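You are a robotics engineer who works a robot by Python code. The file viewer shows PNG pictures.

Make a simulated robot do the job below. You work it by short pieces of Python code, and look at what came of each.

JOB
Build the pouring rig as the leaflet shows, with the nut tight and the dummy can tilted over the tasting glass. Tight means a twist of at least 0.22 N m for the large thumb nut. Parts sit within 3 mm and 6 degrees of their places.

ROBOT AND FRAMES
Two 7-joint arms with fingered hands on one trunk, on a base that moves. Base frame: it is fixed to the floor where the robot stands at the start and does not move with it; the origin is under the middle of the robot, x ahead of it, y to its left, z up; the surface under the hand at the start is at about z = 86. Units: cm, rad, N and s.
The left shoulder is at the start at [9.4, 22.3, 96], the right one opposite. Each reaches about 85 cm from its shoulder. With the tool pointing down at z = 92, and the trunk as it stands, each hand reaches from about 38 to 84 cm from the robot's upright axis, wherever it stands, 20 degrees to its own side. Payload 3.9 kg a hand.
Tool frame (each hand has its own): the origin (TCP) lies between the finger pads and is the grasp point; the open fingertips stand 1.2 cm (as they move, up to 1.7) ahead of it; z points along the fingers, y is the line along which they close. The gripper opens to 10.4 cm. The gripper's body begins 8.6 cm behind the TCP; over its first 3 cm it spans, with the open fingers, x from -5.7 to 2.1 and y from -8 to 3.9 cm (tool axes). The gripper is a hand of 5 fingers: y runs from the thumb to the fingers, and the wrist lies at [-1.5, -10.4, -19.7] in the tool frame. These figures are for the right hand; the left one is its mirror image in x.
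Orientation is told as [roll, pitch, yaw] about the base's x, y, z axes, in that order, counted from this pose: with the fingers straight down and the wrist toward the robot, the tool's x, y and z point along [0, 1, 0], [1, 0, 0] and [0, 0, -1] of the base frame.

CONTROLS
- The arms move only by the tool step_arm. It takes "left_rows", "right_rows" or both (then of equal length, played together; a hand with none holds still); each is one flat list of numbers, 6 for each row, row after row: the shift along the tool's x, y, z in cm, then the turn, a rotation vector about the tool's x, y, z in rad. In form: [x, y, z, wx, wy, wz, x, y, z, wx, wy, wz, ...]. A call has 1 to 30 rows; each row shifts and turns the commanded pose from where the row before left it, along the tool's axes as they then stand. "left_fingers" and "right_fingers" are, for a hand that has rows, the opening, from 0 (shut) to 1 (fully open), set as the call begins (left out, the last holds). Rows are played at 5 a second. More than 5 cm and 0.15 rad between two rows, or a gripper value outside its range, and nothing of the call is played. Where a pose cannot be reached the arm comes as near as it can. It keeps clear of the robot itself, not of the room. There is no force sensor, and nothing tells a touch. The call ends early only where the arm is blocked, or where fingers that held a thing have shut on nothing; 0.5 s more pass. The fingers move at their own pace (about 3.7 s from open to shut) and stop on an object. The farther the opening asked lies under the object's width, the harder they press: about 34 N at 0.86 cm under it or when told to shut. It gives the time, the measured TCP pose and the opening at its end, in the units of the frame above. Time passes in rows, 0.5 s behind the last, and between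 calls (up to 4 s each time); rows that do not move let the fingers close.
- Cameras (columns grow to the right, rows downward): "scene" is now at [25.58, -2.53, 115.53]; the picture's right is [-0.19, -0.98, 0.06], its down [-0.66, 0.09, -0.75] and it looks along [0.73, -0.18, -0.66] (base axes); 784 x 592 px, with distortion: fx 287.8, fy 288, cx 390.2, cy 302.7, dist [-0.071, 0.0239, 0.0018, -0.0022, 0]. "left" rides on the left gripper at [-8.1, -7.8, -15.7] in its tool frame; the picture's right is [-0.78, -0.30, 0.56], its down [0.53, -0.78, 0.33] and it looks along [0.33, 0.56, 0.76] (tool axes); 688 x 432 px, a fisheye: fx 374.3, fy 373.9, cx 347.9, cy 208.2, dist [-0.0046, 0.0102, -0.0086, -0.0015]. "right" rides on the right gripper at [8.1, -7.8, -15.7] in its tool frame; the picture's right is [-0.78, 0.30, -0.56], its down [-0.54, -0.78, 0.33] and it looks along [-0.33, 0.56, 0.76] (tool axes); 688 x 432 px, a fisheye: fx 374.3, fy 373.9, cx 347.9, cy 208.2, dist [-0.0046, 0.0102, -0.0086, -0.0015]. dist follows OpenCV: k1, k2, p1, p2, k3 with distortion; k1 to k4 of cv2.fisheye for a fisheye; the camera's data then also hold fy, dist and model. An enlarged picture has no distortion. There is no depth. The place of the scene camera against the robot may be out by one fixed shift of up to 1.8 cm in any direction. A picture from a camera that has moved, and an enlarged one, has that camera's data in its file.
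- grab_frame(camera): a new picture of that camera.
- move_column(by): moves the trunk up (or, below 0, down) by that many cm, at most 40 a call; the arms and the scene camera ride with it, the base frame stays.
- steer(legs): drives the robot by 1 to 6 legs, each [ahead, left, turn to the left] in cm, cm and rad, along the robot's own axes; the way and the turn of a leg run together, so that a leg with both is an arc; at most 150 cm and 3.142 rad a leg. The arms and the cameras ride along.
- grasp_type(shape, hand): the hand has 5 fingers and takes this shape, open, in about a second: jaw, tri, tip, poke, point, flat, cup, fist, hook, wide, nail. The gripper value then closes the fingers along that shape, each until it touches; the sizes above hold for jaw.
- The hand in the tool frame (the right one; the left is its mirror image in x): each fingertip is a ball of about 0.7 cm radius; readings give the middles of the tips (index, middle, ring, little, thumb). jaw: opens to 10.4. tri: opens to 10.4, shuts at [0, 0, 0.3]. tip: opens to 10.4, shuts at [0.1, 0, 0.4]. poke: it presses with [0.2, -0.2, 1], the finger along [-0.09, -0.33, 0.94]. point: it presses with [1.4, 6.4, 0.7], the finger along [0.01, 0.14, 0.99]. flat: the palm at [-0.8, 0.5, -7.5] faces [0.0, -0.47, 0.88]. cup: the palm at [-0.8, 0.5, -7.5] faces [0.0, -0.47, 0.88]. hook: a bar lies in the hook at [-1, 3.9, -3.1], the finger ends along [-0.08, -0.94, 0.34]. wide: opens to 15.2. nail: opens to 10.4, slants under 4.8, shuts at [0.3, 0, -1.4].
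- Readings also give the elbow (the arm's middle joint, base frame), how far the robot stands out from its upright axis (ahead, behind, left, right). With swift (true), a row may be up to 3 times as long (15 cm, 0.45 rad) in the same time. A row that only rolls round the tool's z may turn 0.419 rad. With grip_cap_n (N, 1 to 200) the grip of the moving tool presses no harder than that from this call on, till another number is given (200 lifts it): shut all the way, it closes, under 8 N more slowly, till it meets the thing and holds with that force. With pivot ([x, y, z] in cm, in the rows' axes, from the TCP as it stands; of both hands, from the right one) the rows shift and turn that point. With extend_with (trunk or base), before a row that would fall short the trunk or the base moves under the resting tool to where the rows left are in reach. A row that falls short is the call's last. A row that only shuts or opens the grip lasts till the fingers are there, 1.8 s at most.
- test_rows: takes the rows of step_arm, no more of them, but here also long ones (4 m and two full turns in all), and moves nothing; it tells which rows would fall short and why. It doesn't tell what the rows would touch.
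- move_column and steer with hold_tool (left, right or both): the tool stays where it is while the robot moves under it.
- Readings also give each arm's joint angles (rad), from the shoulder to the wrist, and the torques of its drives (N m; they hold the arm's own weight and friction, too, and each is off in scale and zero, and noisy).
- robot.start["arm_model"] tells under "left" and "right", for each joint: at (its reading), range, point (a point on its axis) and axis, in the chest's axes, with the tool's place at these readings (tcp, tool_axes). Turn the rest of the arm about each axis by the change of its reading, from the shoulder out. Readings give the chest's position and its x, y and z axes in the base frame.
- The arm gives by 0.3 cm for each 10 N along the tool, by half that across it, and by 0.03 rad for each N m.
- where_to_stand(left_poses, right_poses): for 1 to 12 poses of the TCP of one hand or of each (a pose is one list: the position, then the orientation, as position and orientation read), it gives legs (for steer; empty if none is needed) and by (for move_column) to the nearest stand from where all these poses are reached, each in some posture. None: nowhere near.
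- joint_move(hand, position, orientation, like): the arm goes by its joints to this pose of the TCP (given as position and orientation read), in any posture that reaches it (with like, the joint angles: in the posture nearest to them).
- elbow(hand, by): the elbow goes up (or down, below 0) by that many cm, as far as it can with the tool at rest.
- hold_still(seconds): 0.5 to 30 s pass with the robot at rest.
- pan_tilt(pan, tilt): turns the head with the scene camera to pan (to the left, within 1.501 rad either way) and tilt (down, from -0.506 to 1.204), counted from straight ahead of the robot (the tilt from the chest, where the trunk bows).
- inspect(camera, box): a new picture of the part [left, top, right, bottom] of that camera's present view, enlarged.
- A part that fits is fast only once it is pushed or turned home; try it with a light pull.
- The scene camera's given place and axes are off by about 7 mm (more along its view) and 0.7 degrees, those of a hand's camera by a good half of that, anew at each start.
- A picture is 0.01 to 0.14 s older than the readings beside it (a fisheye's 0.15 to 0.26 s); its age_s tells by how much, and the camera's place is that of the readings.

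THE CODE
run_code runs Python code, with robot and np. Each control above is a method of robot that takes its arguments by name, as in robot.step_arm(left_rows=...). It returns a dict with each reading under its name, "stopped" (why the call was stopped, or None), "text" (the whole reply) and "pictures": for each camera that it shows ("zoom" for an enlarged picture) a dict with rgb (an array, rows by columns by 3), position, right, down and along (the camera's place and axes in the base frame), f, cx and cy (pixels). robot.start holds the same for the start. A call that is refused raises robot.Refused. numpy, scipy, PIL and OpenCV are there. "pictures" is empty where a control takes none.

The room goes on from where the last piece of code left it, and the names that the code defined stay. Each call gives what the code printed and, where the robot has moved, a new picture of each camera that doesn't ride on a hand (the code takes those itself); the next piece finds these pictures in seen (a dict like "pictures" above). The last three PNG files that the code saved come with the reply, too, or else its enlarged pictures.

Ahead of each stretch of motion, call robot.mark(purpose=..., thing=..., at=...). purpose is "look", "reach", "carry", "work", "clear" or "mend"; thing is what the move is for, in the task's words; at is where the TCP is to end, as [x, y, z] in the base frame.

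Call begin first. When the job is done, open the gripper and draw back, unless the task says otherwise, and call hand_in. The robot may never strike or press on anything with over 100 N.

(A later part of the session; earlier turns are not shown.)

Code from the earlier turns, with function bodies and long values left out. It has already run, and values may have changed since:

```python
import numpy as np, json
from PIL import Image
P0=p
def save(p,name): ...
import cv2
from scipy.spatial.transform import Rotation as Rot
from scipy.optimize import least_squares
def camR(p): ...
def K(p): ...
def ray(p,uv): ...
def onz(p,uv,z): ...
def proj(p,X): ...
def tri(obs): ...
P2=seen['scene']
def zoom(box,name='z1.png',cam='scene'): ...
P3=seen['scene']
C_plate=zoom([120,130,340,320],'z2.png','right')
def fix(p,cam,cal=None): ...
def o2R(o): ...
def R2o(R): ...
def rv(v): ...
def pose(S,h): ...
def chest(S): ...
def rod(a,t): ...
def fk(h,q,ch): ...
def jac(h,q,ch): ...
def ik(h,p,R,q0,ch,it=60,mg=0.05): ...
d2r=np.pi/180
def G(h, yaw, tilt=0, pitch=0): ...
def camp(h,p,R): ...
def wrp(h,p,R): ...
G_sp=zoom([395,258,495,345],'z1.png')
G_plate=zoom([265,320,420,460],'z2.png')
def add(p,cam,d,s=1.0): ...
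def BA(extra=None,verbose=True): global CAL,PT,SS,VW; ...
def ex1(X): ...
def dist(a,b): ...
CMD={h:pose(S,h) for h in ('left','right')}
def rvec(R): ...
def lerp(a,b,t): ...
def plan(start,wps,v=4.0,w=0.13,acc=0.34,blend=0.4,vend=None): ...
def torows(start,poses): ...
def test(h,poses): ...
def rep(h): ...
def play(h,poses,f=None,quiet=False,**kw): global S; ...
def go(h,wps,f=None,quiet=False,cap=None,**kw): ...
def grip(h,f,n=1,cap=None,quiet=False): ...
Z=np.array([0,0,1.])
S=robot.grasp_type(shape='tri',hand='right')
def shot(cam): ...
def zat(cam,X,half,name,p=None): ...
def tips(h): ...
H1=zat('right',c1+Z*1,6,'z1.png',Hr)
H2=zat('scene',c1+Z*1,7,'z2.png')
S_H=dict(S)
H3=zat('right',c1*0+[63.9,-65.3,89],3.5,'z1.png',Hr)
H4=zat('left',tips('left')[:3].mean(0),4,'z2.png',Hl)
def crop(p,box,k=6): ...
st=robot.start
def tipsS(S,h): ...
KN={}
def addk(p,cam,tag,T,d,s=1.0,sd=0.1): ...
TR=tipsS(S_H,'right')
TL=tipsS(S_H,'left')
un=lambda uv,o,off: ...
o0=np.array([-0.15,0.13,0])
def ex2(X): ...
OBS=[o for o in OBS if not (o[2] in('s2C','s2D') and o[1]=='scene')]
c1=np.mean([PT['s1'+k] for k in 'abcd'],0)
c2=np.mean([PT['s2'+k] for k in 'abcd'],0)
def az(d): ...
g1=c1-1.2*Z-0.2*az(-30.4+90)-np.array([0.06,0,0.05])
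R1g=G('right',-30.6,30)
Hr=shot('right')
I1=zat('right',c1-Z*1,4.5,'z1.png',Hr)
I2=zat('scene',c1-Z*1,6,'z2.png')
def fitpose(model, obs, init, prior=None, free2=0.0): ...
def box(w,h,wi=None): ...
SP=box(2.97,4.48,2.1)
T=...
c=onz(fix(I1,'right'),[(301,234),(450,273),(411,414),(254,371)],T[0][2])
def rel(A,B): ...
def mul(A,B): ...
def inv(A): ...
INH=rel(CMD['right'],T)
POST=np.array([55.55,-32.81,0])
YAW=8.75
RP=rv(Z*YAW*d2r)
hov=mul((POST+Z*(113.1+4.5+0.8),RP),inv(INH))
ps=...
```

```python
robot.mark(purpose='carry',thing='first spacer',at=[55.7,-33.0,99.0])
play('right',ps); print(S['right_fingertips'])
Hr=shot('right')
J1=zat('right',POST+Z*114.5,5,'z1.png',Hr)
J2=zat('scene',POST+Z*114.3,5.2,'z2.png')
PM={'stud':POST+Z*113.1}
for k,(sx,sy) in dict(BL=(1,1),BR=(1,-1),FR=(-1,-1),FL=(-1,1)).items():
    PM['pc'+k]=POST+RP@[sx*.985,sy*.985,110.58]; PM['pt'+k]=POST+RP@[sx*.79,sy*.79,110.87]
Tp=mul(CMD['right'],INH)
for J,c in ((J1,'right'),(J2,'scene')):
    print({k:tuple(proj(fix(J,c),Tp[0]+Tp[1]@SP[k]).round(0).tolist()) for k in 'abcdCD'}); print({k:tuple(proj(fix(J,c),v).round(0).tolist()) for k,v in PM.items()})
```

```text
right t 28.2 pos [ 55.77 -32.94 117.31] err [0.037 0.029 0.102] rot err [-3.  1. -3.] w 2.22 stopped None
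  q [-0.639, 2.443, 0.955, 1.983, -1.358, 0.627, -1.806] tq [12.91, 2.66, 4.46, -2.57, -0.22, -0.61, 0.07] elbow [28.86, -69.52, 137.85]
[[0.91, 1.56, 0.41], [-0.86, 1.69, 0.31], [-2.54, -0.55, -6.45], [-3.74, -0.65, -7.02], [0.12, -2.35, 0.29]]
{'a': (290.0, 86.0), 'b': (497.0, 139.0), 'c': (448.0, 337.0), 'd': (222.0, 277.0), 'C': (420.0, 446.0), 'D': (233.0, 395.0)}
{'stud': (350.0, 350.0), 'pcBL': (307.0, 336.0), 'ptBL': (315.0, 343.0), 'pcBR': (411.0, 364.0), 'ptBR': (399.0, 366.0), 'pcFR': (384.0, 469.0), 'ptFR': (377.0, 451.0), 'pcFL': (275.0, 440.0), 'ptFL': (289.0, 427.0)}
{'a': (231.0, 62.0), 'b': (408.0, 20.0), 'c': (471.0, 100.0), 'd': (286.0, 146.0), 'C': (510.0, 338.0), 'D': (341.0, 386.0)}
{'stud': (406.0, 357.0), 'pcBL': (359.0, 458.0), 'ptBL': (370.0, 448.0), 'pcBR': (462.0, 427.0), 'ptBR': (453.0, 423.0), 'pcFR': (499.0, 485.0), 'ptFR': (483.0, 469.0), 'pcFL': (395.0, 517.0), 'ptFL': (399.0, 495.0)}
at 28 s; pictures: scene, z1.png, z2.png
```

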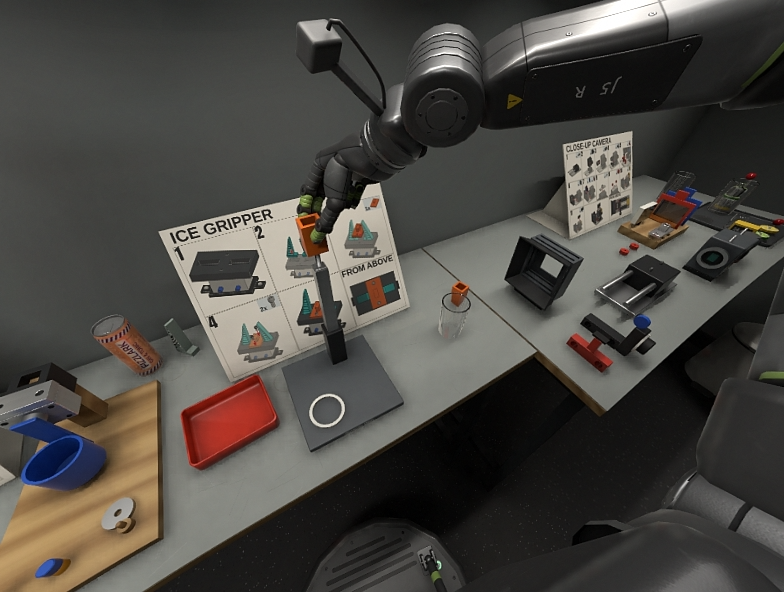

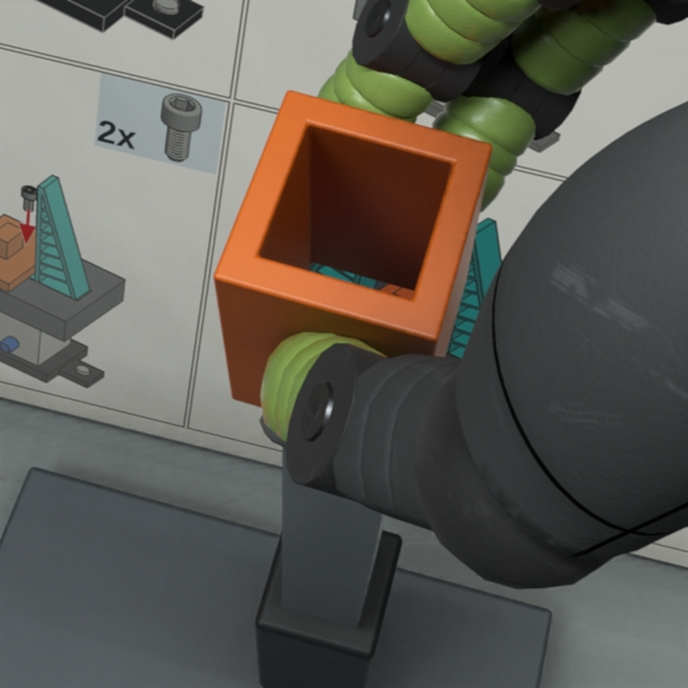

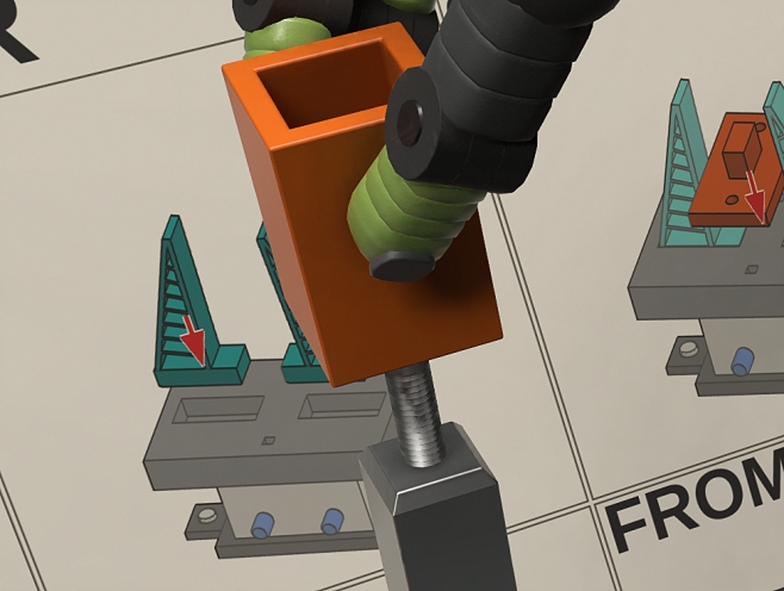

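```python
def fitpose(model,obs,init,prior=None,free2=0.08,px=1.5):
    KP={**PT,**PM}
    def res(x):
        R=rv(x[3:6])@init[1]; t=init[0]+x[:3]; r=[]
        for j,(p,cam,d) in enumerate(obs):
            q=fix(p,cam); q['position']=q['position']-x[6+3*j:9+3*j]
            r+=list((proj(q,np.array([t+R@model[k] if k in model else KP[k] for k in d]))-np.array(list(d.values()))).ravel()/px)
        r+=list(x[6:]/free2)
        if prior is not None: r+=list(x[:6]/prior)
        return r
    s=least_squares(res,np.zeros(6+3*len(obs))); x=s.x; sd=np.sqrt(np.diag(np.linalg.inv(s.jac.T@s.jac)))
    t,R=init[0]+x[:3],rv(x[3:6])@init[1]
    print('fit',t,'rpy deg',Rot.from_matrix(R).as_euler('xyz',degrees=True).round(2),'rms',np.sqrt(np.mean(s.fun**2)).round(2),'max',abs(s.fun).max().round(1),'cam offs',x[6:].round(2),'sd',sd[:3].round(2),(sd[3:6]/d2r).round(1))
    return t,R
T=fitpose(SP,[(J1,'right',dict(a=(287,90),b=(493,143),c=(438,337),d=(215,277),D=(232,400),plBL=(31,467),plBR=(552,610))),(J2,'scene',dict(a=(221,65),b=(398,21),d=(273,150),D=(332,388),C=(503,337),ptFL=(398,493),ptFR=(482,467),pcFL=(394,516),pcFR=(498,484),ptBR=(452,422),pcBL=(359,458)))],Tp)
print('bottom',T[0]+T[1]@[0,0,-4.48]-POST)
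q=fix(J1,'right')
for z in (96,96.5,97,97.5): print(z,RP.T@(onz(q,(257,624),z)-POST),RP.T@(onz(q,(374,656),z)-POST))
```

```text
fit [ 55.505 -32.621 118.403] rpy deg [-1.19  0.52  7.84] rms 0.59 max 1.4 cam offs [ 0.03 -0.11 -0.09  0.04  0.01  0.  ] sd [0.04 0.01 0.03] [0.2 0.3 0.3]
bottom [ -0.073   0.092 113.924]
96 [-1.407  1.443 96.   ] [-1.388 -1.706 96.   ]
96.5 [-1.494  1.407 96.5  ] [-1.476 -1.702 96.5  ]
97 [-1.58  1.37 97.  ] [-1.563 -1.699 97.   ]
97.5 [-1.667  1.333 97.5  ] [-1.65  -1.695 97.5  ]
at 28 s; pictures: none, as the robot has not moved
```

```python
INH=rel(CMD['right'],T)
def at(z,R=None): return mul((POST+Z*z,RP if R is None else R),inv(INH))
robot.mark(purpose='carry',thing='first spacer',at=[float(x) for x in at(101.2)[0]])
go('right',[at(117.0),at(112.8)],v=0.9,acc=0.5)
print(S['right_fingertips'])
Hr=shot('right')
J1=zat('right',POST+Z*111,5,'z1.png',Hr)
J2=zat('scene',POST+Z*108,11,'z2.png')
Tp=mul(CMD['right'],INH)
for J,c in ((J1,'right'),(J2,'scene')):
    print({k:tuple(proj(fix(J,c),Tp[0]+Tp[1]@SP[k]).round(0).tolist()) for k in 'abcdCD'})
print(proj(fix(J2,'scene'),[POST+RP@[-1.5,1.5,z] for z in (96,97)]))
```

```text
right t 30.1 pos [ 55.72 -32.97 111.6 ] err [-0.071  0.158  0.001] rot err [-1. -0. -0.] w 2.22 stopped None
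  q [-0.756, 2.409, 0.923, 2.054, -1.616, 0.531, -1.649] tq [13.22, 2.9, 4.66, -1.98, -0.34, -0.56, 0.15] elbow [30.36, -70.6, 135.67]
[[0.91, 1.56, 0.41], [-0.86, 1.69, 0.31], [-2.54, -0.55, -6.45], [-3.74, -0.65, -7.02], [0.12, -2.35, 0.29]]
{'a': (291.0, 157.0), 'b': (479.0, 206.0), 'c': (429.0, 387.0), 'd': (224.0, 331.0), 'C': (412.0, 490.0), 'D': (242.0, 442.0)}
{'a': (322.0, 182.0), 'b': (404.0, 159.0), 'c': (434.0, 203.0), 'd': (349.0, 228.0), 'C': (450.0, 304.0), 'D': (372.0, 329.0)}
[[420.564 544.461]
 [417.212 529.766]]
at 30 s; pictures: scene, z1.png, z2.png
```

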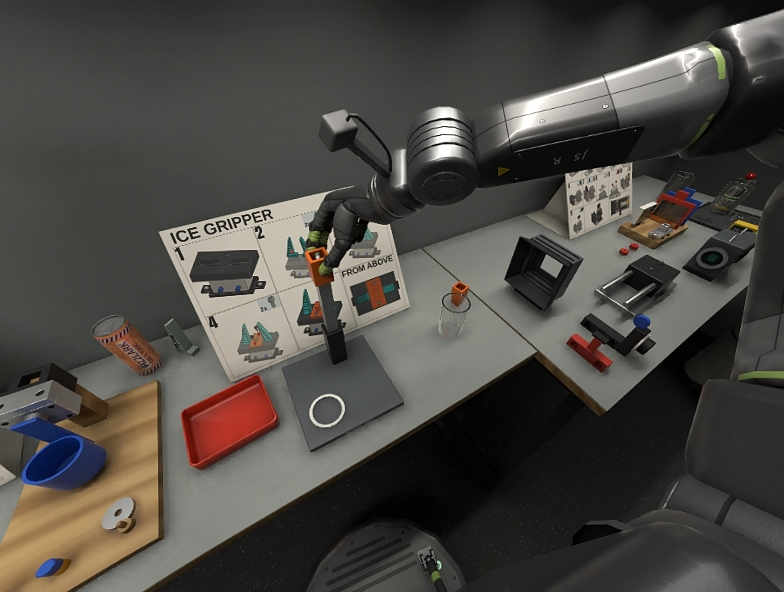

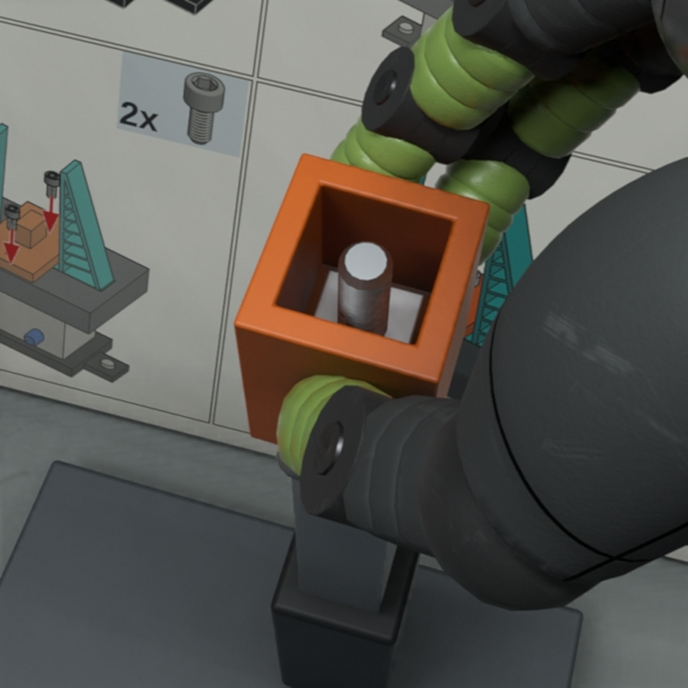

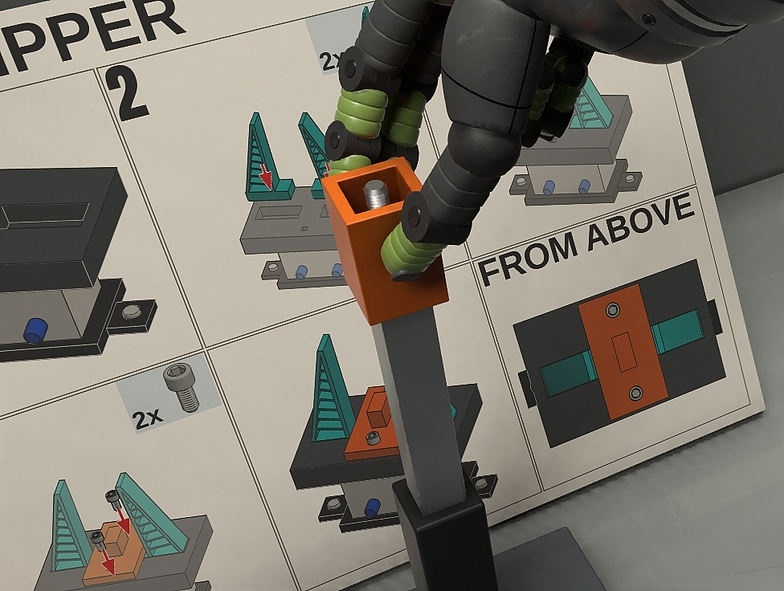

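```python
go('right',[at(101.95)],v=2.0,acc=0.4,vend=0.25)
J2=zat('scene',POST+Z*105,11,'z2.png')
Hr=shot('right'); save(Hr,'z1.png')
Tp=mul(CMD['right'],INH)
print({k:tuple(proj(fix(J2,'scene'),Tp[0]+Tp[1]@SP[k]).round(0).tolist()) for k in 'abcdCD'})
```

```text
right t 31.9 pos [ 55.87 -33.04 100.8 ] err [0.079 0.088 0.051] rot err [-1. -0.  1.] w 2.18 stopped None
  q [-1.042, 2.398, 0.908, 2.096, -2.204, 0.49, -1.269] tq [14.12, 1.17, 4.87, -1.26, -0.49, 0.02, 0.15] elbow [34.32, -70.94, 129.4]
{'a': (359.0, 343.0), 'b': (431.0, 317.0), 'c': (459.0, 365.0), 'd': (385.0, 392.0), 'C': (472.0, 440.0), 'D': (403.0, 468.0)}
at 32 s; pictures: scene, z2.png, z1.png
```

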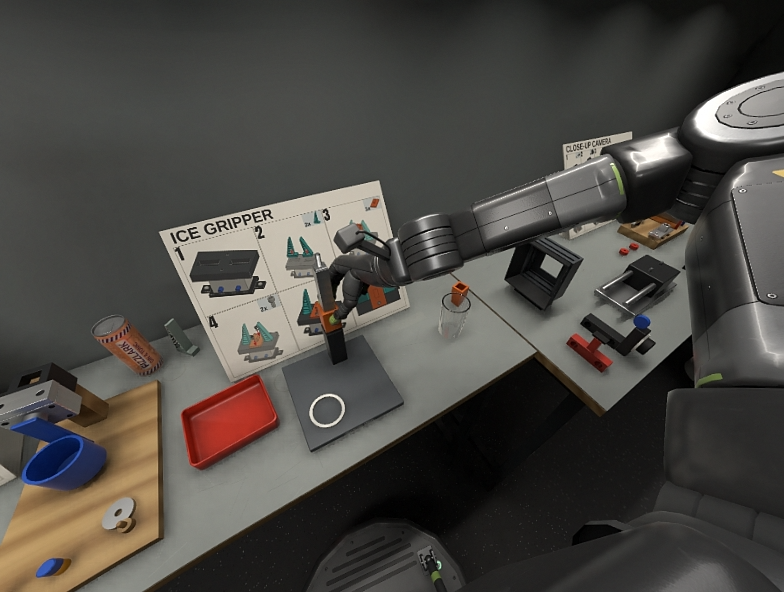

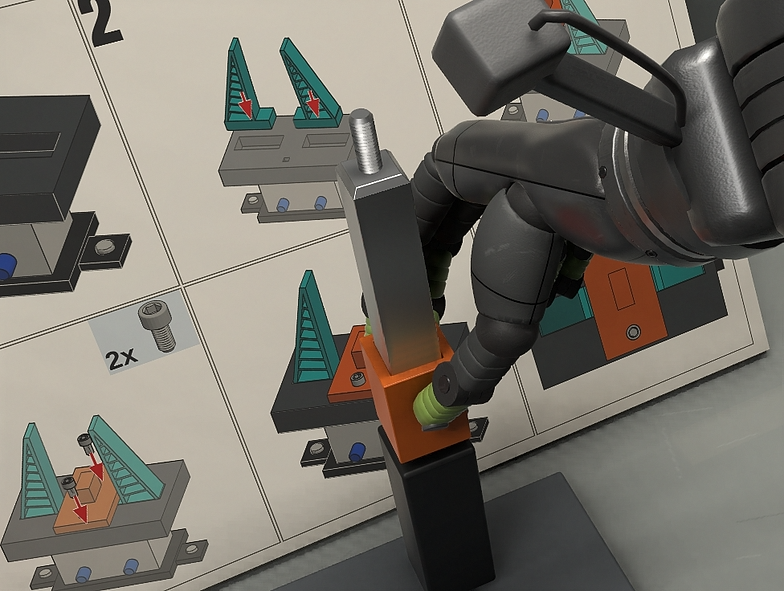

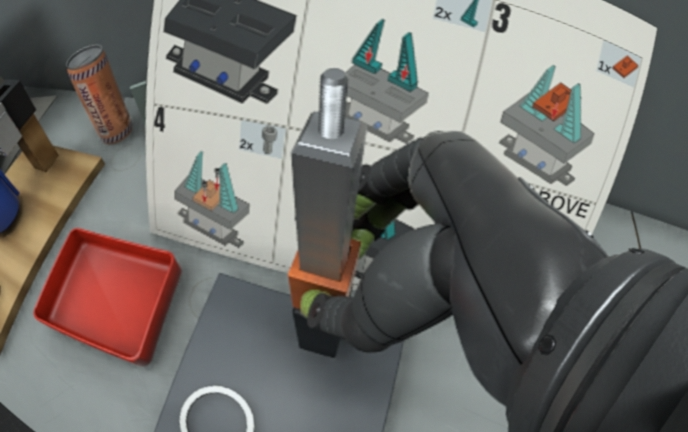

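```python
K1=zat('right',POST+Z*111.7,2.4,'k1.png',Hr)
robot.mark(purpose='carry',thing='first spacer',at=[float(x) for x in at(101.65)[0]])
go('right',[at(101.65)],v=1,acc=1,quiet=True)
robot.mark(purpose='clear',thing='first spacer',at=[56.5,-41.0,106.0])
grip('right',0.5,1)
R2g=G('right',-66.3,22)
g2=c2-1.3*Z-0.15*az(23.7)+0.15*az(-66.3)
p0,Rr=CMD['right']
ps=plan(CMD['right'],[(p0-6*az(YAW+90)+Z*3.5,Rr),(np.array([59,-50,106]),lerp((p0,Rr),(p0,R2g),0.45)[1]),(g2+Z*14,R2g),(g2+Z*5,R2g)])
r=test('right',ps)
if r['text'].startswith('every row is in reach'):
    robot.mark(purpose='reach',thing='second spacer',at=[float(x) for x in g2])
    play('right',ps)
    Hr=shot('right'); save(Hr,'z1.png')
    J2=zat('scene',c2+Z*4+[-4,6,0],14,'z2.png')
    print(proj(fix(Hr,'right'),[PT['s2'+k] for k in 'abcd']).round(1))
```

```text
right t 34.3 pos [ 55.9  -33.27 100.51] err [ 0.109 -0.142  0.061] rot err [-1. -0. -0.] w 5.22 stopped None
  q [-1.052, 2.395, 0.909, 2.096, -2.222, 0.494, -1.262] tq [14.08, 2.14, 4.66, -0.56, -0.35, -0.27, 0.11] elbow [34.38, -70.96, 128.63]
15 rows: every row is in reach
right fingertips at the last pose, as now bent (base frame): [[65.4, -68.8, 94.2], [63.9, -69.3, 93.5], [58.8, -67.1, 98.6], [57.6, -67.6, 98.6], [62.0, -62.9, 93.9]]
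right t 37.7 pos [ 63.09 -66.08  94.41] err [-0.114 -0.139  0.234] rot err [-6.  2.  0.] w 5.21 stopped None
  q [-0.958, 2.239, 0.564, 1.859, -2.217, 1.044, -0.668] tq [13.43, 5.01, 4.17, -1.23, -0.56, 0.13, 0.06] elbow [29.94, -74.73, 128.59]
[[300.7 261.8]
 [344.1 278.9]
 [330.2 321.2]
 [284.5 303.8]]
at 38 s; pictures: scene, k1.png, z1.png, z2.png
```

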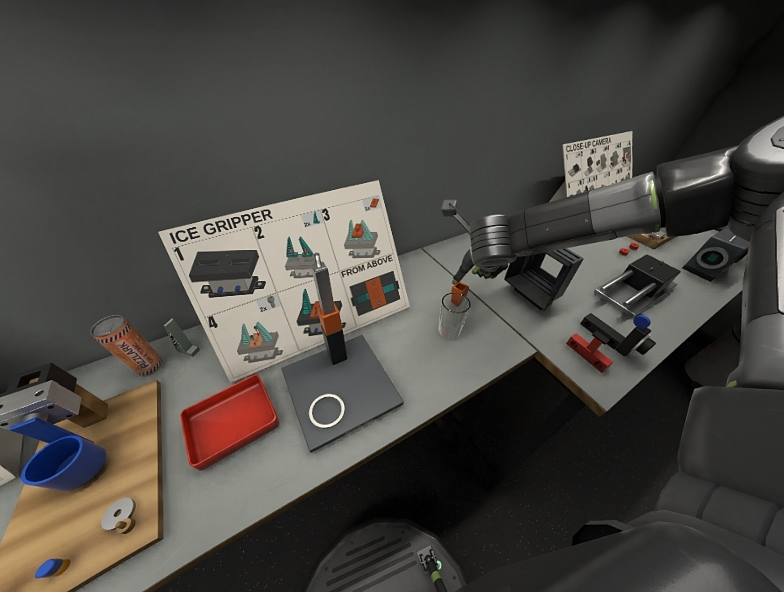

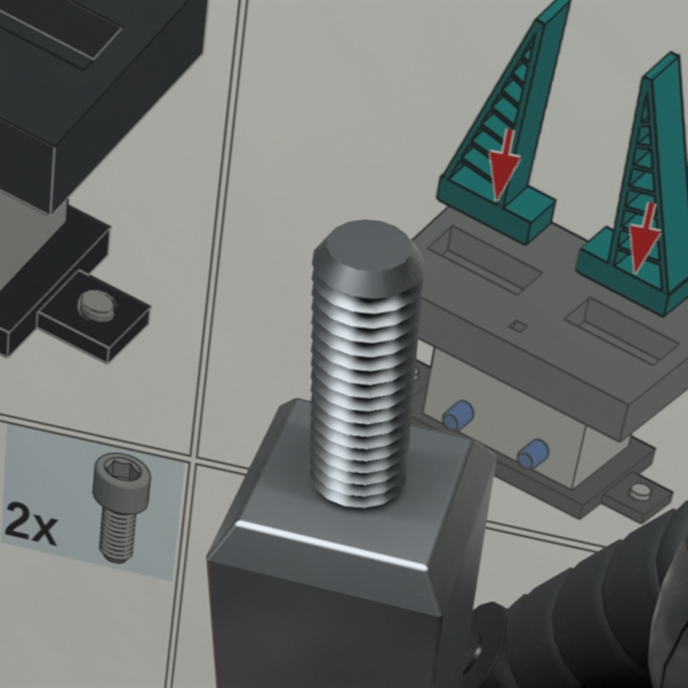

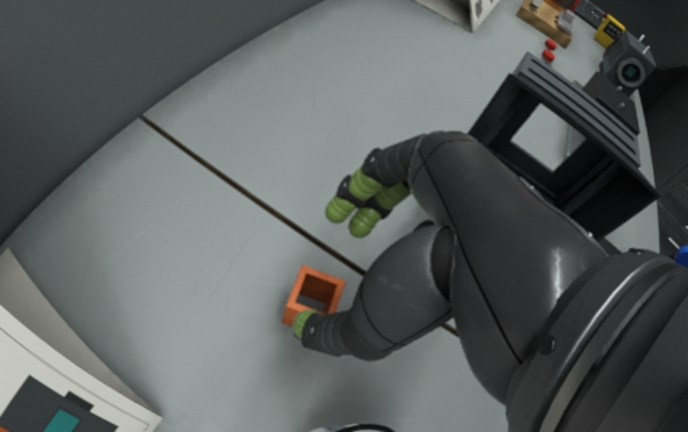

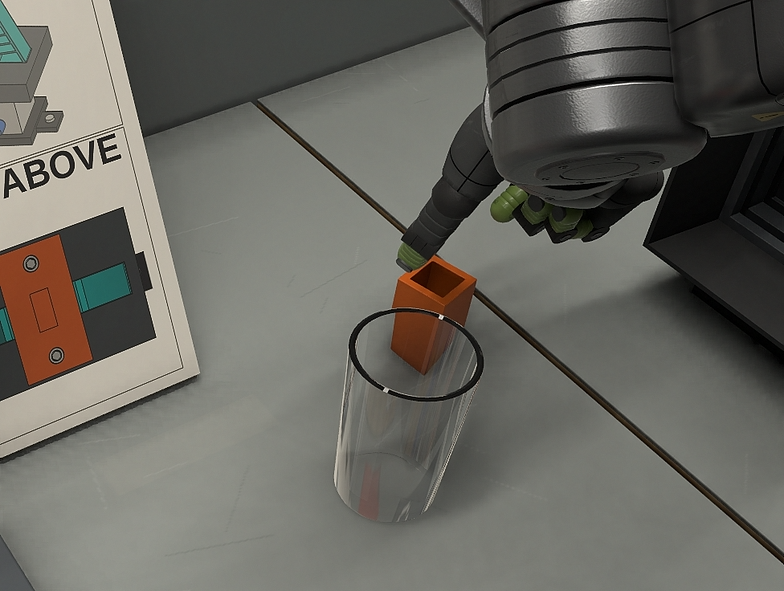

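```python
add(K1,'right',dict(stud=(369,245),ptFL=(237,523),ptFR=(427,568),ptBL=(297,399),ptBR=(474,440),pcFL=(206,560),pcFR=(442,616),pcBL=(280,407)),2)
g2=g2+np.array([0.0,0.15,-0.1])
robot.mark(purpose='reach',thing='second spacer',at=[float(x) for x in g2])
st_=go('right',[(g2,R2g)],v=1.8,quiet=True)
assert not st_
grip('right',0,2,cap=16); print(S['right_fingertips'])
assert 2.0<S['right_grip_width']<2.9
T=(c2-0.1*az(-66.3),rv(Z*(-66.3+2.5)*d2r)); INH=rel(CMD['right'],T)
hov=at(118.4)
ps=plan(CMD['right'],[(g2+Z*17,R2g),(np.array([59,-47,121]),lerp(CMD['right'],hov,0.7)[1]),(hov[0]+Z*1.5,hov[1]),hov],blend=0.35)
r=test('right',ps); assert r['text'].startswith('every row is in reach')
robot.mark(purpose='carry',thing='second spacer',at=[float(x) for x in at(106.3)[0]])
play('right',ps); print(S['right_fingertips'])
Hr=shot('right')
J1=zat('right',POST+Z*114.5,5,'z1.png',Hr)
J2=zat('scene',POST+Z*114.3,5.2,'z2.png')
Tp=mul(CMD['right'],INH)
def show(J,c,M,T=None,keys=None):
    print({k:tuple(int(x) for x in proj(fix(J,c),M[k] if T is None else T[0]+T[1]@M[k]).round(0)) for k in (keys or M)})
for J,c in ((J1,'right'),(J2,'scene')): show(J,c,SP,Tp,'abcdCD'); show(J,c,PM)
```

```text
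right t 41.2 pos [ 63.21 -65.78  89.1 ] err [0.006 0.011 0.024] rot err [-6.  2.  0.] w 2.3 stopped None
  q [-1.079, 2.306, 0.517, 1.81, -2.318, 0.97, -0.517] tq [14.68, 4.14, 3.67, -0.83, -0.51, 0.26, 0.09] elbow [32.72, -73.37, 126.61]
[[0.96, 1.82, 0.44], [-0.87, 1.8, 0.34], [-2.43, -0.74, -6.25], [-3.55, -0.67, -6.76], [-0.11, -2.26, 0.32]]
17 rows: every row is in reach
right fingertips at the last pose, as now bent (base frame): [[57.4, -31.8, 117.0], [57.6, -33.4, 116.3], [55.5, -37.6, 122.0], [55.6, -38.9, 122.0], [53.5, -33.1, 116.8]]
right t 45.7 pos [ 55.85 -32.87 117.04] err [0.178 0.017 0.04 ] rot err [-2. -1. -2.] w 2.14 stopped None
  q [-0.684, 2.489, 1.059, 1.944, -1.4, 0.805, -1.84] tq [13.08, 1.96, 4.48, -2.55, -0.34, -0.48, 0.08] elbow [30.11, -68.34, 137.94]
[[0.96, 1.82, 0.44], [-0.89, 1.74, 0.46], [-2.49, -0.32, -6.62], [-3.65, -0.5, -7.07], [-0.11, -2.26, 0.32]]
{'a': (334, 91), 'b': (535, 162), 'c': (483, 359), 'd': (263, 283), 'C': (412, 448), 'D': (230, 386)}
{'stud': (342, 345), 'pcBL': (286, 322), 'ptBL': (295, 330), 'pcBR': (387, 356), 'ptBR': (376, 358), 'pcFR': (355, 459), 'ptFR': (351, 441), 'pcFL': (250, 424), 'ptFL': (266, 412)}
{'a': (233, 59), 'b': (411, 17), 'c': (473, 97), 'd': (289, 143), 'C': (512, 335), 'D': (343, 383)}
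{'stud': (408, 354), 'pcBL': (361, 455), 'ptBL': (372, 445), 'pcBR': (464, 425), 'ptBR': (455, 421), 'pcFR': (501, 482), 'ptFR': (485, 467), 'pcFL': (397, 515), 'ptFL': (401, 493)}
at 46 s; pictures: scene, z1.png, z2.png
```

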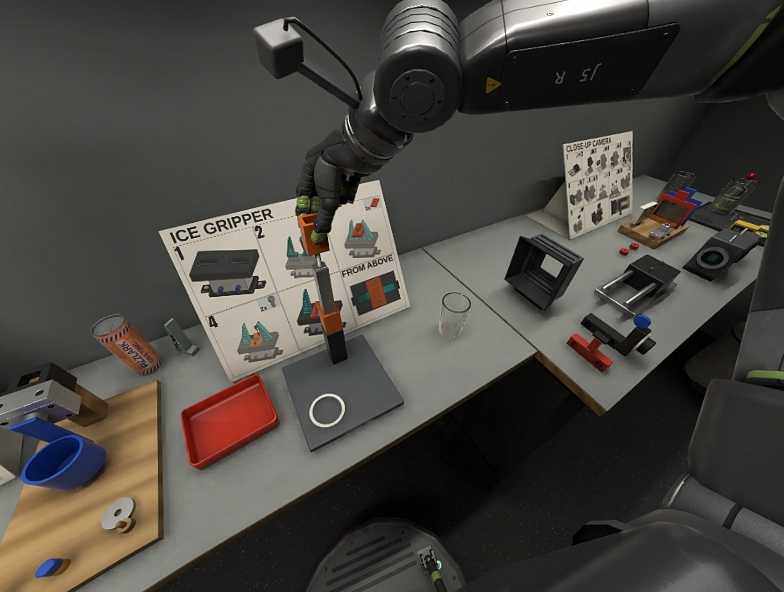

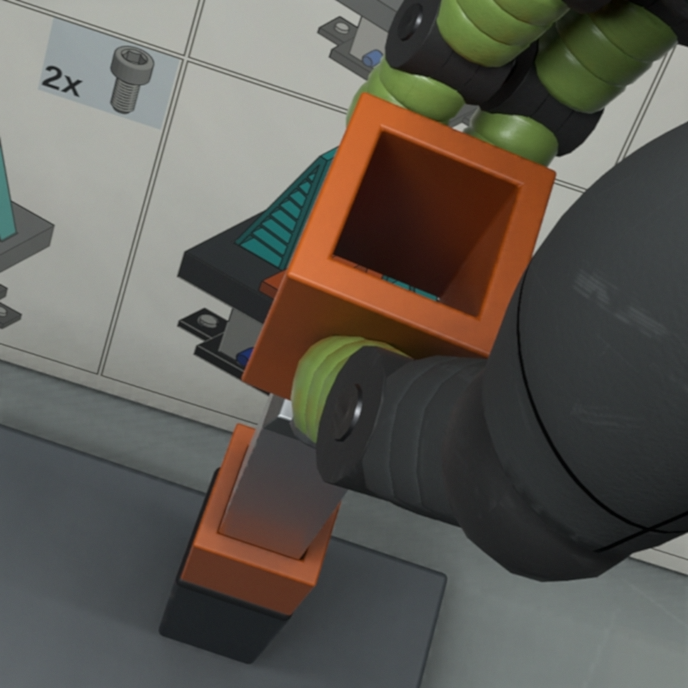

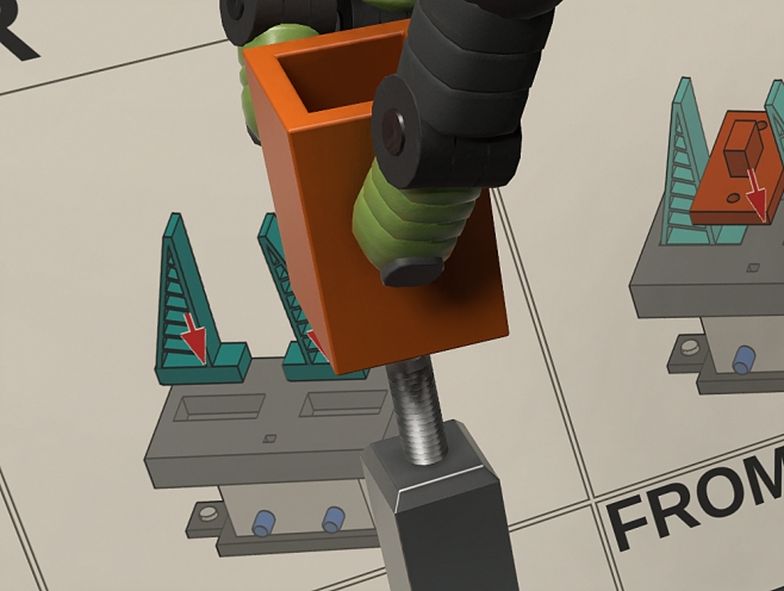

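```python
T=fitpose(SP,[(J1,'right',dict(a=(362,94),b=(556,173),d=(287,272),D=(242,380),plBR=(447,575),slFL=(160,633),slFR=(252,663))),(J2,'scene',dict(a=(242,52),d=(289,130),D=(336,374),C=(508,333),ptFL=(400,491),ptFR=(484,465),pcFL=(396,513),pcFR=(500,481),ptBR=(454,419),pcBL=(361,455)))],Tp)
print('bottom',T[0]+T[1]@[0,0,-4.48]-POST)
INH=rel(CMD['right'],T); print(R2o(at(110)[1])/d2r, at(106.4)[0])
q=fix(J1,'right')
for z in (101.7,102): print(z,RP.T@(onz(q,(192,542),z)-POST),RP.T@(onz(q,(315,587),z)-POST))
```

```text
fit [ 55.787 -32.916 118.341] rpy deg [1.39 1.34 6.12] rms 0.99 max 2.5 cam offs [-0.   -0.18 -0.13  0.06 -0.   -0.  ] sd [0.04 0.02 0.03] [0.2 0.3 0.3]
bottom [  0.121  -0.009 113.864]
[20.607 -1.336  8.914] [ 55.47  -32.813 105.056]
101.7 [ -1.419   1.258 101.7  ] [ -1.507  -1.742 101.7  ]
102 [ -1.478   1.257 102.   ] [ -1.565  -1.715 102.   ]
at 46 s; pictures: none, as the robot has not moved
```

```python
go('right',[at(117.0),at(112.5)],v=0.9,acc=0.5)
J2=zat('scene',POST+Z*109,11,'z2.png')
Tp=mul(CMD['right'],INH); show(J2,'scene',SP,Tp,'abcdCD')
```

```text
right t 47.6 pos [ 55.57 -32.79 111.3 ] err [0.1   0.023 0.144] rot err [ 0.  1. -6.] w 2.19 stopped None
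  q [-0.744, 2.494, 0.967, 2.033, -1.606, 0.682, -1.73] tq [12.59, 2.44, 3.89, -1.7, -0.3, -0.11, 0.04] elbow [31.46, -68.29, 137.22]
{'a': (328, 213), 'b': (409, 190), 'c': (439, 233), 'd': (355, 258), 'C': (454, 332), 'D': (378, 357)}
at 48 s; pictures: scene, z2.png
```

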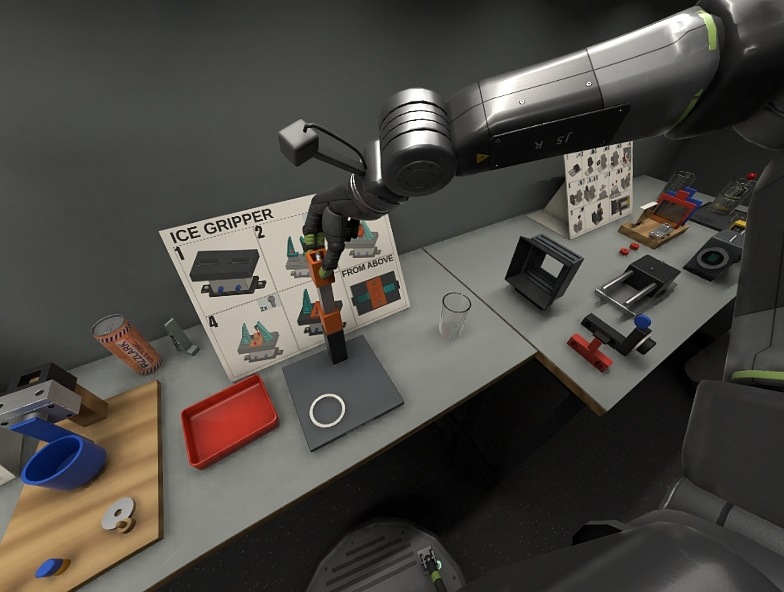

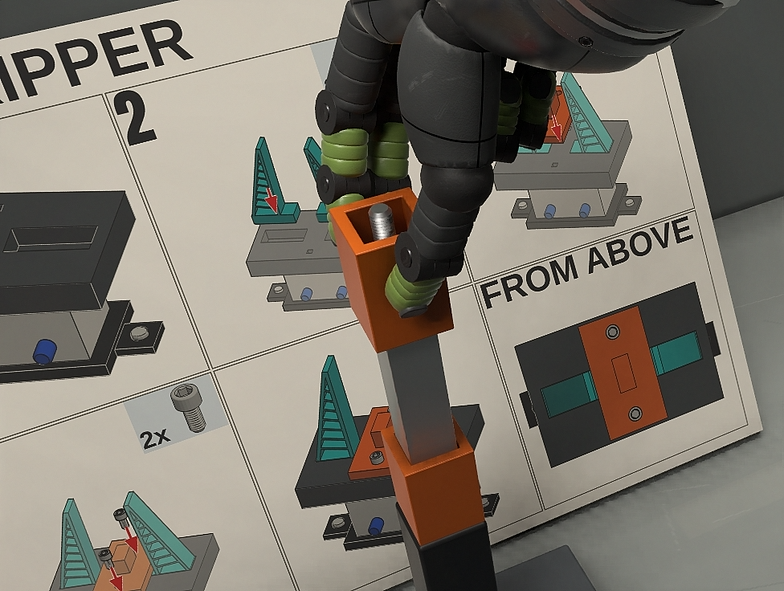

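```python
def circ(P):
    P=np.array(P)[:,:2]; A=np.c_[2*P,np.ones(len(P))]; x=np.linalg.lstsq(A,(P**2).sum(1),rcond=None)[0]; r=np.sqrt(x[2]+x[0]**2+x[1]**2)
    return x[:2],r,np.std(np.linalg.norm(P-x[:2],axis=1))
def contours(mask): return sorted(cv2.findContours(mask.astype(np.uint8),cv2.RETR_LIST,cv2.CHAIN_APPROX_NONE)[0],key=lambda c:-len(c))
for p,c in ((G_plate,'scene'),(C_plate,'right')):
    q=fix(p,c); uv=proj(q,PT['ring']); g=p['rgb'].astype(float).min(2); yy,xx=np.mgrid[:g.shape[0],:g.shape[1]]
    m=(g>150)&(np.hypot(xx-uv[0],yy-uv[1])<100)
    for cc in contours(m)[:2]: print(c,circ(onz(q,cc[:,0,:],87.9)))
q=fix(G_sp,'scene')
print('rim',circ(onz(q,[(365,290),(390,247),(440,234),(500,244),(545,277),(560,312),(535,355),(480,369),(418,356),(378,322)],95.17)))
print('foot',circ(onz(q,[(343,490),(355,515),(385,538),(425,545),(460,537),(478,520)],86.05)))
go('right',[at(106.15)],v=1.8,acc=0.4,vend=0.25)
J2=zat('scene',POST+Z*107,10,'z2.png')
Hr=shot('right'); save(Hr,'z1.png')
Tp=mul(CMD['right'],INH); show(J2,'scene',SP,Tp,'abcdCD')
```

```text
scene (array([ 44.849, -28.339]), np.float64(3.087473821769403), np.float64(0.01321098357501593))
scene (array([ 44.851, -28.336]), np.float64(2.6245973839047627), np.float64(0.013307891750582576))
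right (array([ 44.849, -28.318]), np.float64(3.0800859427519827), np.float64(0.012785137444436113))
right (array([ 44.851, -28.318]), np.float64(2.624408623844108), np.float64(0.013153885303585184))
rim (array([ 54.927, -58.707]), np.float64(2.981155148142028), np.float64(0.024291469206532544))
foot (array([ 54.889, -58.554]), np.float64(2.394044646539662), np.float64(0.015162102361732701))
right t 49.9 pos [ 55.75 -32.69 104.88] err [0.28  0.123 0.074] rot err [-1.  2. -5.] w 2.24 stopped None
  q [-0.866, 2.506, 0.913, 2.086, -1.901, 0.628, -1.511] tq [14.67, 1.57, 4.63, -0.83, -0.25, -0.26, 0.14] elbow [33.76, -67.74, 134.54]
{'a': (344, 306), 'b': (426, 279), 'c': (458, 329), 'd': (373, 358), 'C': (473, 421), 'D': (394, 450)}
at 50 s; pictures: scene, z2.png, z1.png
```

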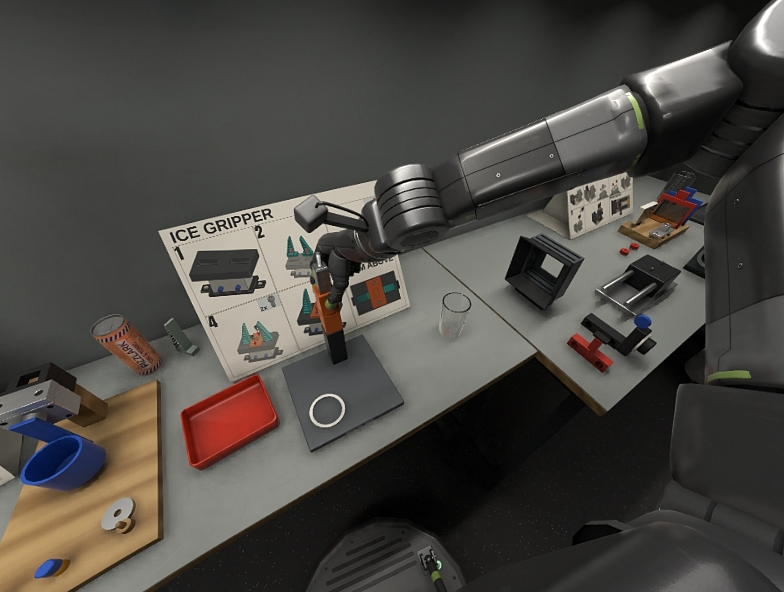

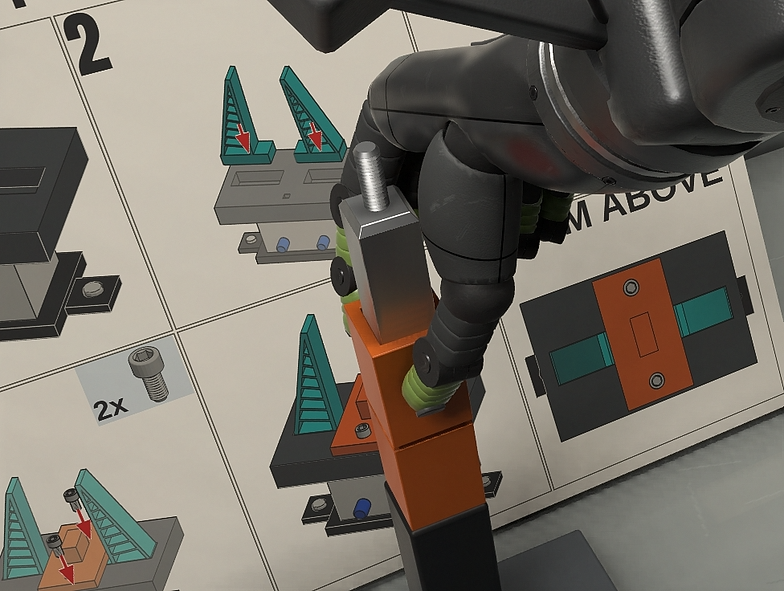

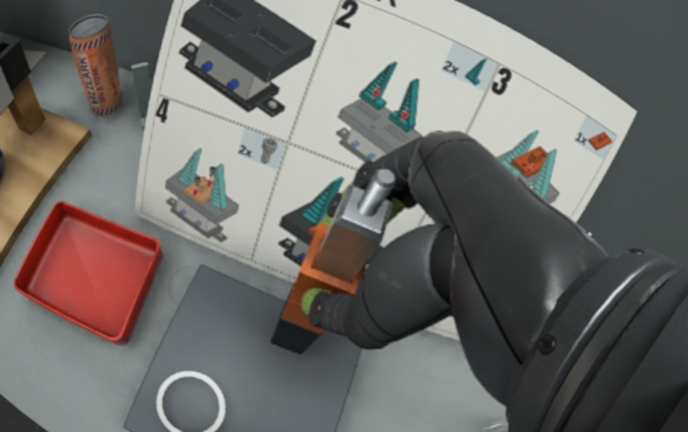

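```python
GL=np.array([54.92,-58.66,95.1]); RING=np.array([44.85,-28.33,87.4])
Rg=G('right',75,0)
gg=GL-1.7*Z+0.1*az(75)
p0,Rr=CMD['right']
ps=plan(CMD['right'],[(p0-7*az(YAW+90)+Z*2.5,Rr),(gg+Z*13+[0,2,0],Rg),(gg+Z*4.5,Rg)],w=0.14)
r=test('right',ps+[(gg,Rg),(RING+Z*10,Rg),(RING+Z*7.3,Rg)]); assert r['text'].startswith('every row is in reach')
robot.mark(purpose='clear',thing='second spacer',at=[float(x) for x in p0-7*az(YAW+90)+Z*2.5])
grip('right',0.5,1,quiet=True)
robot.mark(purpose='reach',thing='tasting glass',at=[float(x) for x in gg])
play('right',ps,f=0.82); print(S['right_fingertips'])
Hr=shot('right')
J1=zat('right',GL-Z*2,7,'z1.png',Hr)
J2=zat('scene',GL,10,'z2.png')
def ringpts(c,r,R=np.eye(3),n=48):
    a=np.linspace(0,2*np.pi,n,endpoint=False); return np.array(c)+np.c_[r*np.cos(a),r*np.sin(a),0*a]@R.T
def overlay(J,cam,pts,name,col=(255,0,255)):
    im=np.ascontiguousarray(J['rgb']).astype(np.uint8).copy()
    for u,v in proj(fix(J,cam),np.vstack(pts)):
        if abs(u)<3000 and abs(v)<3000: cv2.circle(im,(int(round(u*16)),int(round(v*16))),20,col,-1,cv2.LINE_AA,4)
    Image.fromarray(im).save(name)
overlay(J1,'right',[ringpts(GL,2.98),ringpts(GL-9.1*Z,2.4)],'z1.png'); overlay(J2,'scene',[ringpts(GL,2.98),ringpts(GL-9.1*Z,2.4)],'z2.png')
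```

```text
17 rows: right hand would fall short: row 7, 8, 9, 10, 11, 12, 13, 14, 15, 16, 17 (row 7: joint 7 at its end (1 is at the shoulder); short by 1.4 cm and 0.105 rad; another posture of the arm reaches the last pose; with extend_with the robot looks for a place from which the rows are in reach)
right fingertips at the last pose, as now bent (base frame): [[44.5, -26.4, 94.4], [46.1, -26.9, 94.4], [47.2, -29.4, 101.4], [48.3, -29.8, 101.8], [44.3, -30.4, 94.5]]
Traceback (most recent call last):
  File "code35", line 7, in <module>
    r=test('right',ps+[(gg,Rg),(RING+Z*10,Rg),(RING+Z*7.3,Rg)]); assert r['text'].startswith('every row is in reach')
                                                                        ~~~~~~~~~~~~~~~~~~~~^^^^^^^^^^^^^^^^^^^^^^^^^
AssertionError
at 50 s; pictures: scene
```

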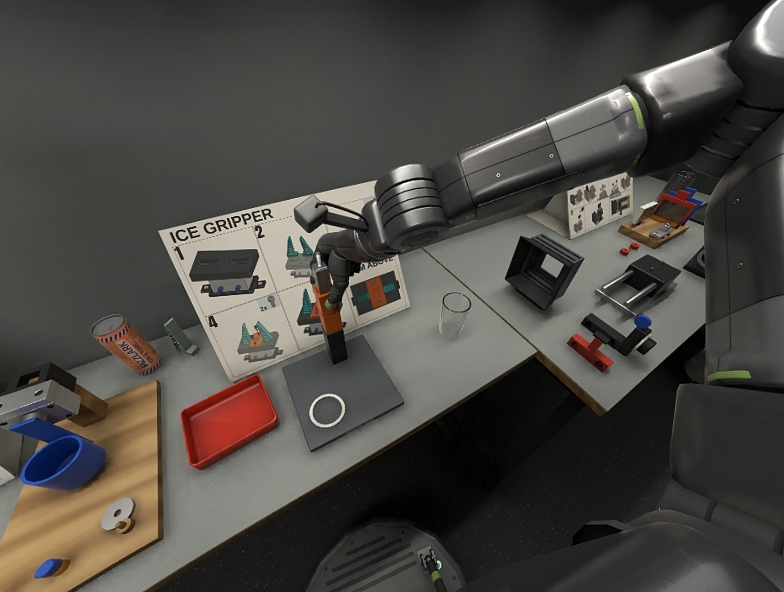

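```python
def sim(h,poses,q=None,show=(-1,)):
    q=np.array(S[h+'_joint angles'] if q is None else q); ch=chest(S); out=[]
    for p,R in poses:
        q,e,P=ik(h,p,R,q,ch); out.append((q,e,P))
    for i in show: print(i,'q',out[i][0].round(2),'err',round(out[i][1],2),'elbow',out[i][2][3].round(0),'wrist',out[i][2][5].round(0))
    return out
for yaw,tilt in ((25,22),(15,22)):
    Rg=G('right',yaw,tilt); gg=GL-1.9*Z+0.1*az(yaw)-0.12*az(yaw+90)
    ps=plan(CMD['right'],[(p0-7*az(YAW+90)+Z*2.0,Rr),(gg+Z*13+[0,1,0],Rg),(gg+Z*4.7,Rg)],w=0.14)
    pp=ps+[(gg,Rg),(RING+Z*10,Rg),(RING+Z*7.3,Rg)]
    r=test('right',pp); sim('right',pp,show=(-3,-1))
```

```text
13 rows: right hand would fall short: row 7, 8, 9, 10, 11, 12 (row 7: joint 1, 7 at its end (1 is at the shoulder); short by 0.5 cm and 0.017 rad; another posture of the arm reaches the last pose; with extend_with the robot looks for a place from which the rows are in reach)
right fingertips at the last pose, as now bent (base frame): [[46.1, -26.7, 94.7], [46.8, -28.2, 94.1], [46.5, -32.9, 99.9], [47.0, -34.1, 99.9], [42.9, -29.1, 94.5]]
-3 q [-1.1   1.85  0.85  1.89 -1.35  0.57 -2.95] err 3.78 elbow [ 21. -81. 122.] wrist [ 47. -67. 112.]
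-1 q [-1.1   2.52  0.87  2.32 -2.47  0.56 -1.23] err 1.0 elbow [ 37. -67. 129.] wrist [ 39. -42. 113.]
13 rows: right hand would fall short: row 13 (row 13: joint 1, 2 at its end (1 is at the shoulder); short by 0.4 cm and 0.0 rad; another posture of the arm reaches the last pose; with extend_with the robot looks for a place from which the rows are in reach)
right fingertips at the last pose, as now bent (base frame): [[46.4, -27.0, 94.7], [46.8, -28.5, 94.1], [45.7, -33.1, 99.9], [46.0, -34.3, 99.9], [42.8, -28.7, 94.5]]
-3 q [-1.1   1.82  0.83  1.86 -1.29  0.53 -2.95] err 0.71 elbow [ 21. -81. 121.] wrist [ 47. -69. 111.]
-1 q [-1.1   2.52  0.88  2.37 -2.53  0.72 -1.03] err 1.82 elbow [ 37. -67. 129.] wrist [ 37. -41. 113.]
at 50 s; pictures: scene
```

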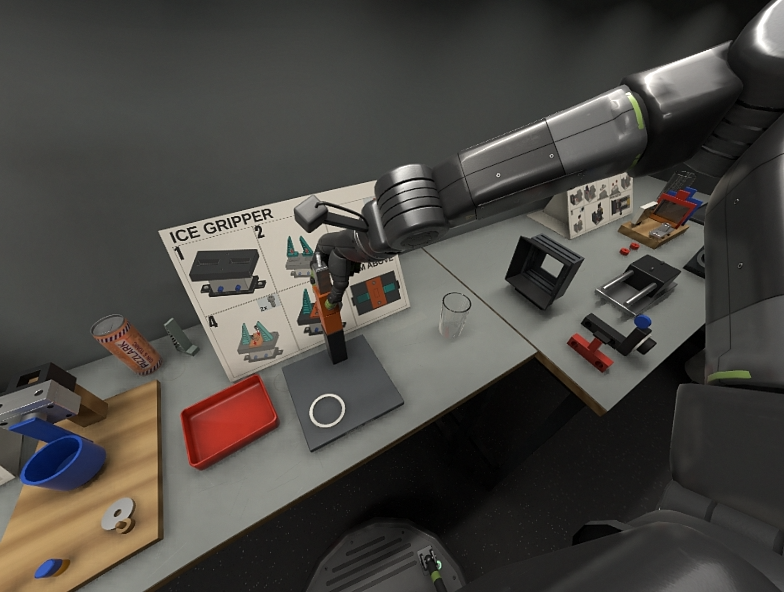

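```python
for yaw,yaw2,tilt in ((-10,35,22),(-10,45,15),(-20,50,10)):
    Rg=G('right',yaw,tilt); Rg2=G('right',yaw2,tilt); gg=GL-1.9*Z+0.1*az(yaw)-0.12*az(yaw+90)
    ps=plan(CMD['right'],[(p0-7*az(YAW+90)+Z*2.0,Rr),(gg+Z*13+[0,1,0],Rg),(gg+Z*4.7,Rg)],w=0.14)
    pp=ps+[(gg,Rg)]; n=len(pp)-1; pp+=plan((gg,Rg),[(gg+Z*6,Rg),(RING+Z*13,Rg2),(RING+Z*7,Rg2)])
    r=test('right',pp); sim('right',pp,show=(n,-1))
```

```text
25 rows: every row is in reach
right fingertips at the last pose, as now bent (base frame): [[45.8, -26.5, 94.4], [46.7, -27.8, 93.8], [47.3, -32.5, 99.6], [48.0, -33.6, 99.6], [43.1, -29.4, 94.2]]
11 q [-0.85  1.83  0.53  2.05 -2.1   0.51 -1.83] err 0.0 elbow [ 20. -81. 123.] wrist [ 43. -66. 111.]
-1 q [-1.1   2.52  0.85  2.25 -2.32  0.4  -1.52] err 0.74 elbow [ 37. -67. 129.] wrist [ 41. -42. 112.]
25 rows: every row is in reach
right fingertips at the last pose, as now bent (base frame): [[45.5, -26.4, 94.3], [46.7, -27.6, 93.9], [47.5, -31.6, 100.2], [48.4, -32.5, 100.3], [43.3, -29.7, 94.2]]
11 q [-0.84  1.9   0.53  2.08 -2.18  0.63 -1.75] err 0.02 elbow [ 22. -80. 124.] wrist [ 44. -63. 112.]
-1 q [-1.1   2.52  0.89  2.23 -2.08  0.42 -1.93] err 1.29 elbow [ 37. -67. 129.] wrist [ 42. -42. 113.]
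26 rows: every row is in reach
right fingertips at the last pose, as now bent (base frame): [[45.3, -26.4, 94.2], [46.6, -27.5, 93.9], [47.4, -31.0, 100.5], [48.3, -31.9, 100.7], [43.4, -29.9, 94.2]]
11 q [-0.85  2.02  0.52  2.13 -2.3   0.82 -1.42] err 0.01 elbow [ 24. -78. 127.] wrist [ 43. -60. 112.]
-1 q [-1.1   2.52  0.92  2.23 -2.05  0.45 -2.07] err 1.7 elbow [ 37. -67. 129.] wrist [ 42. -41. 114.]
at 50 s; pictures: scene
```

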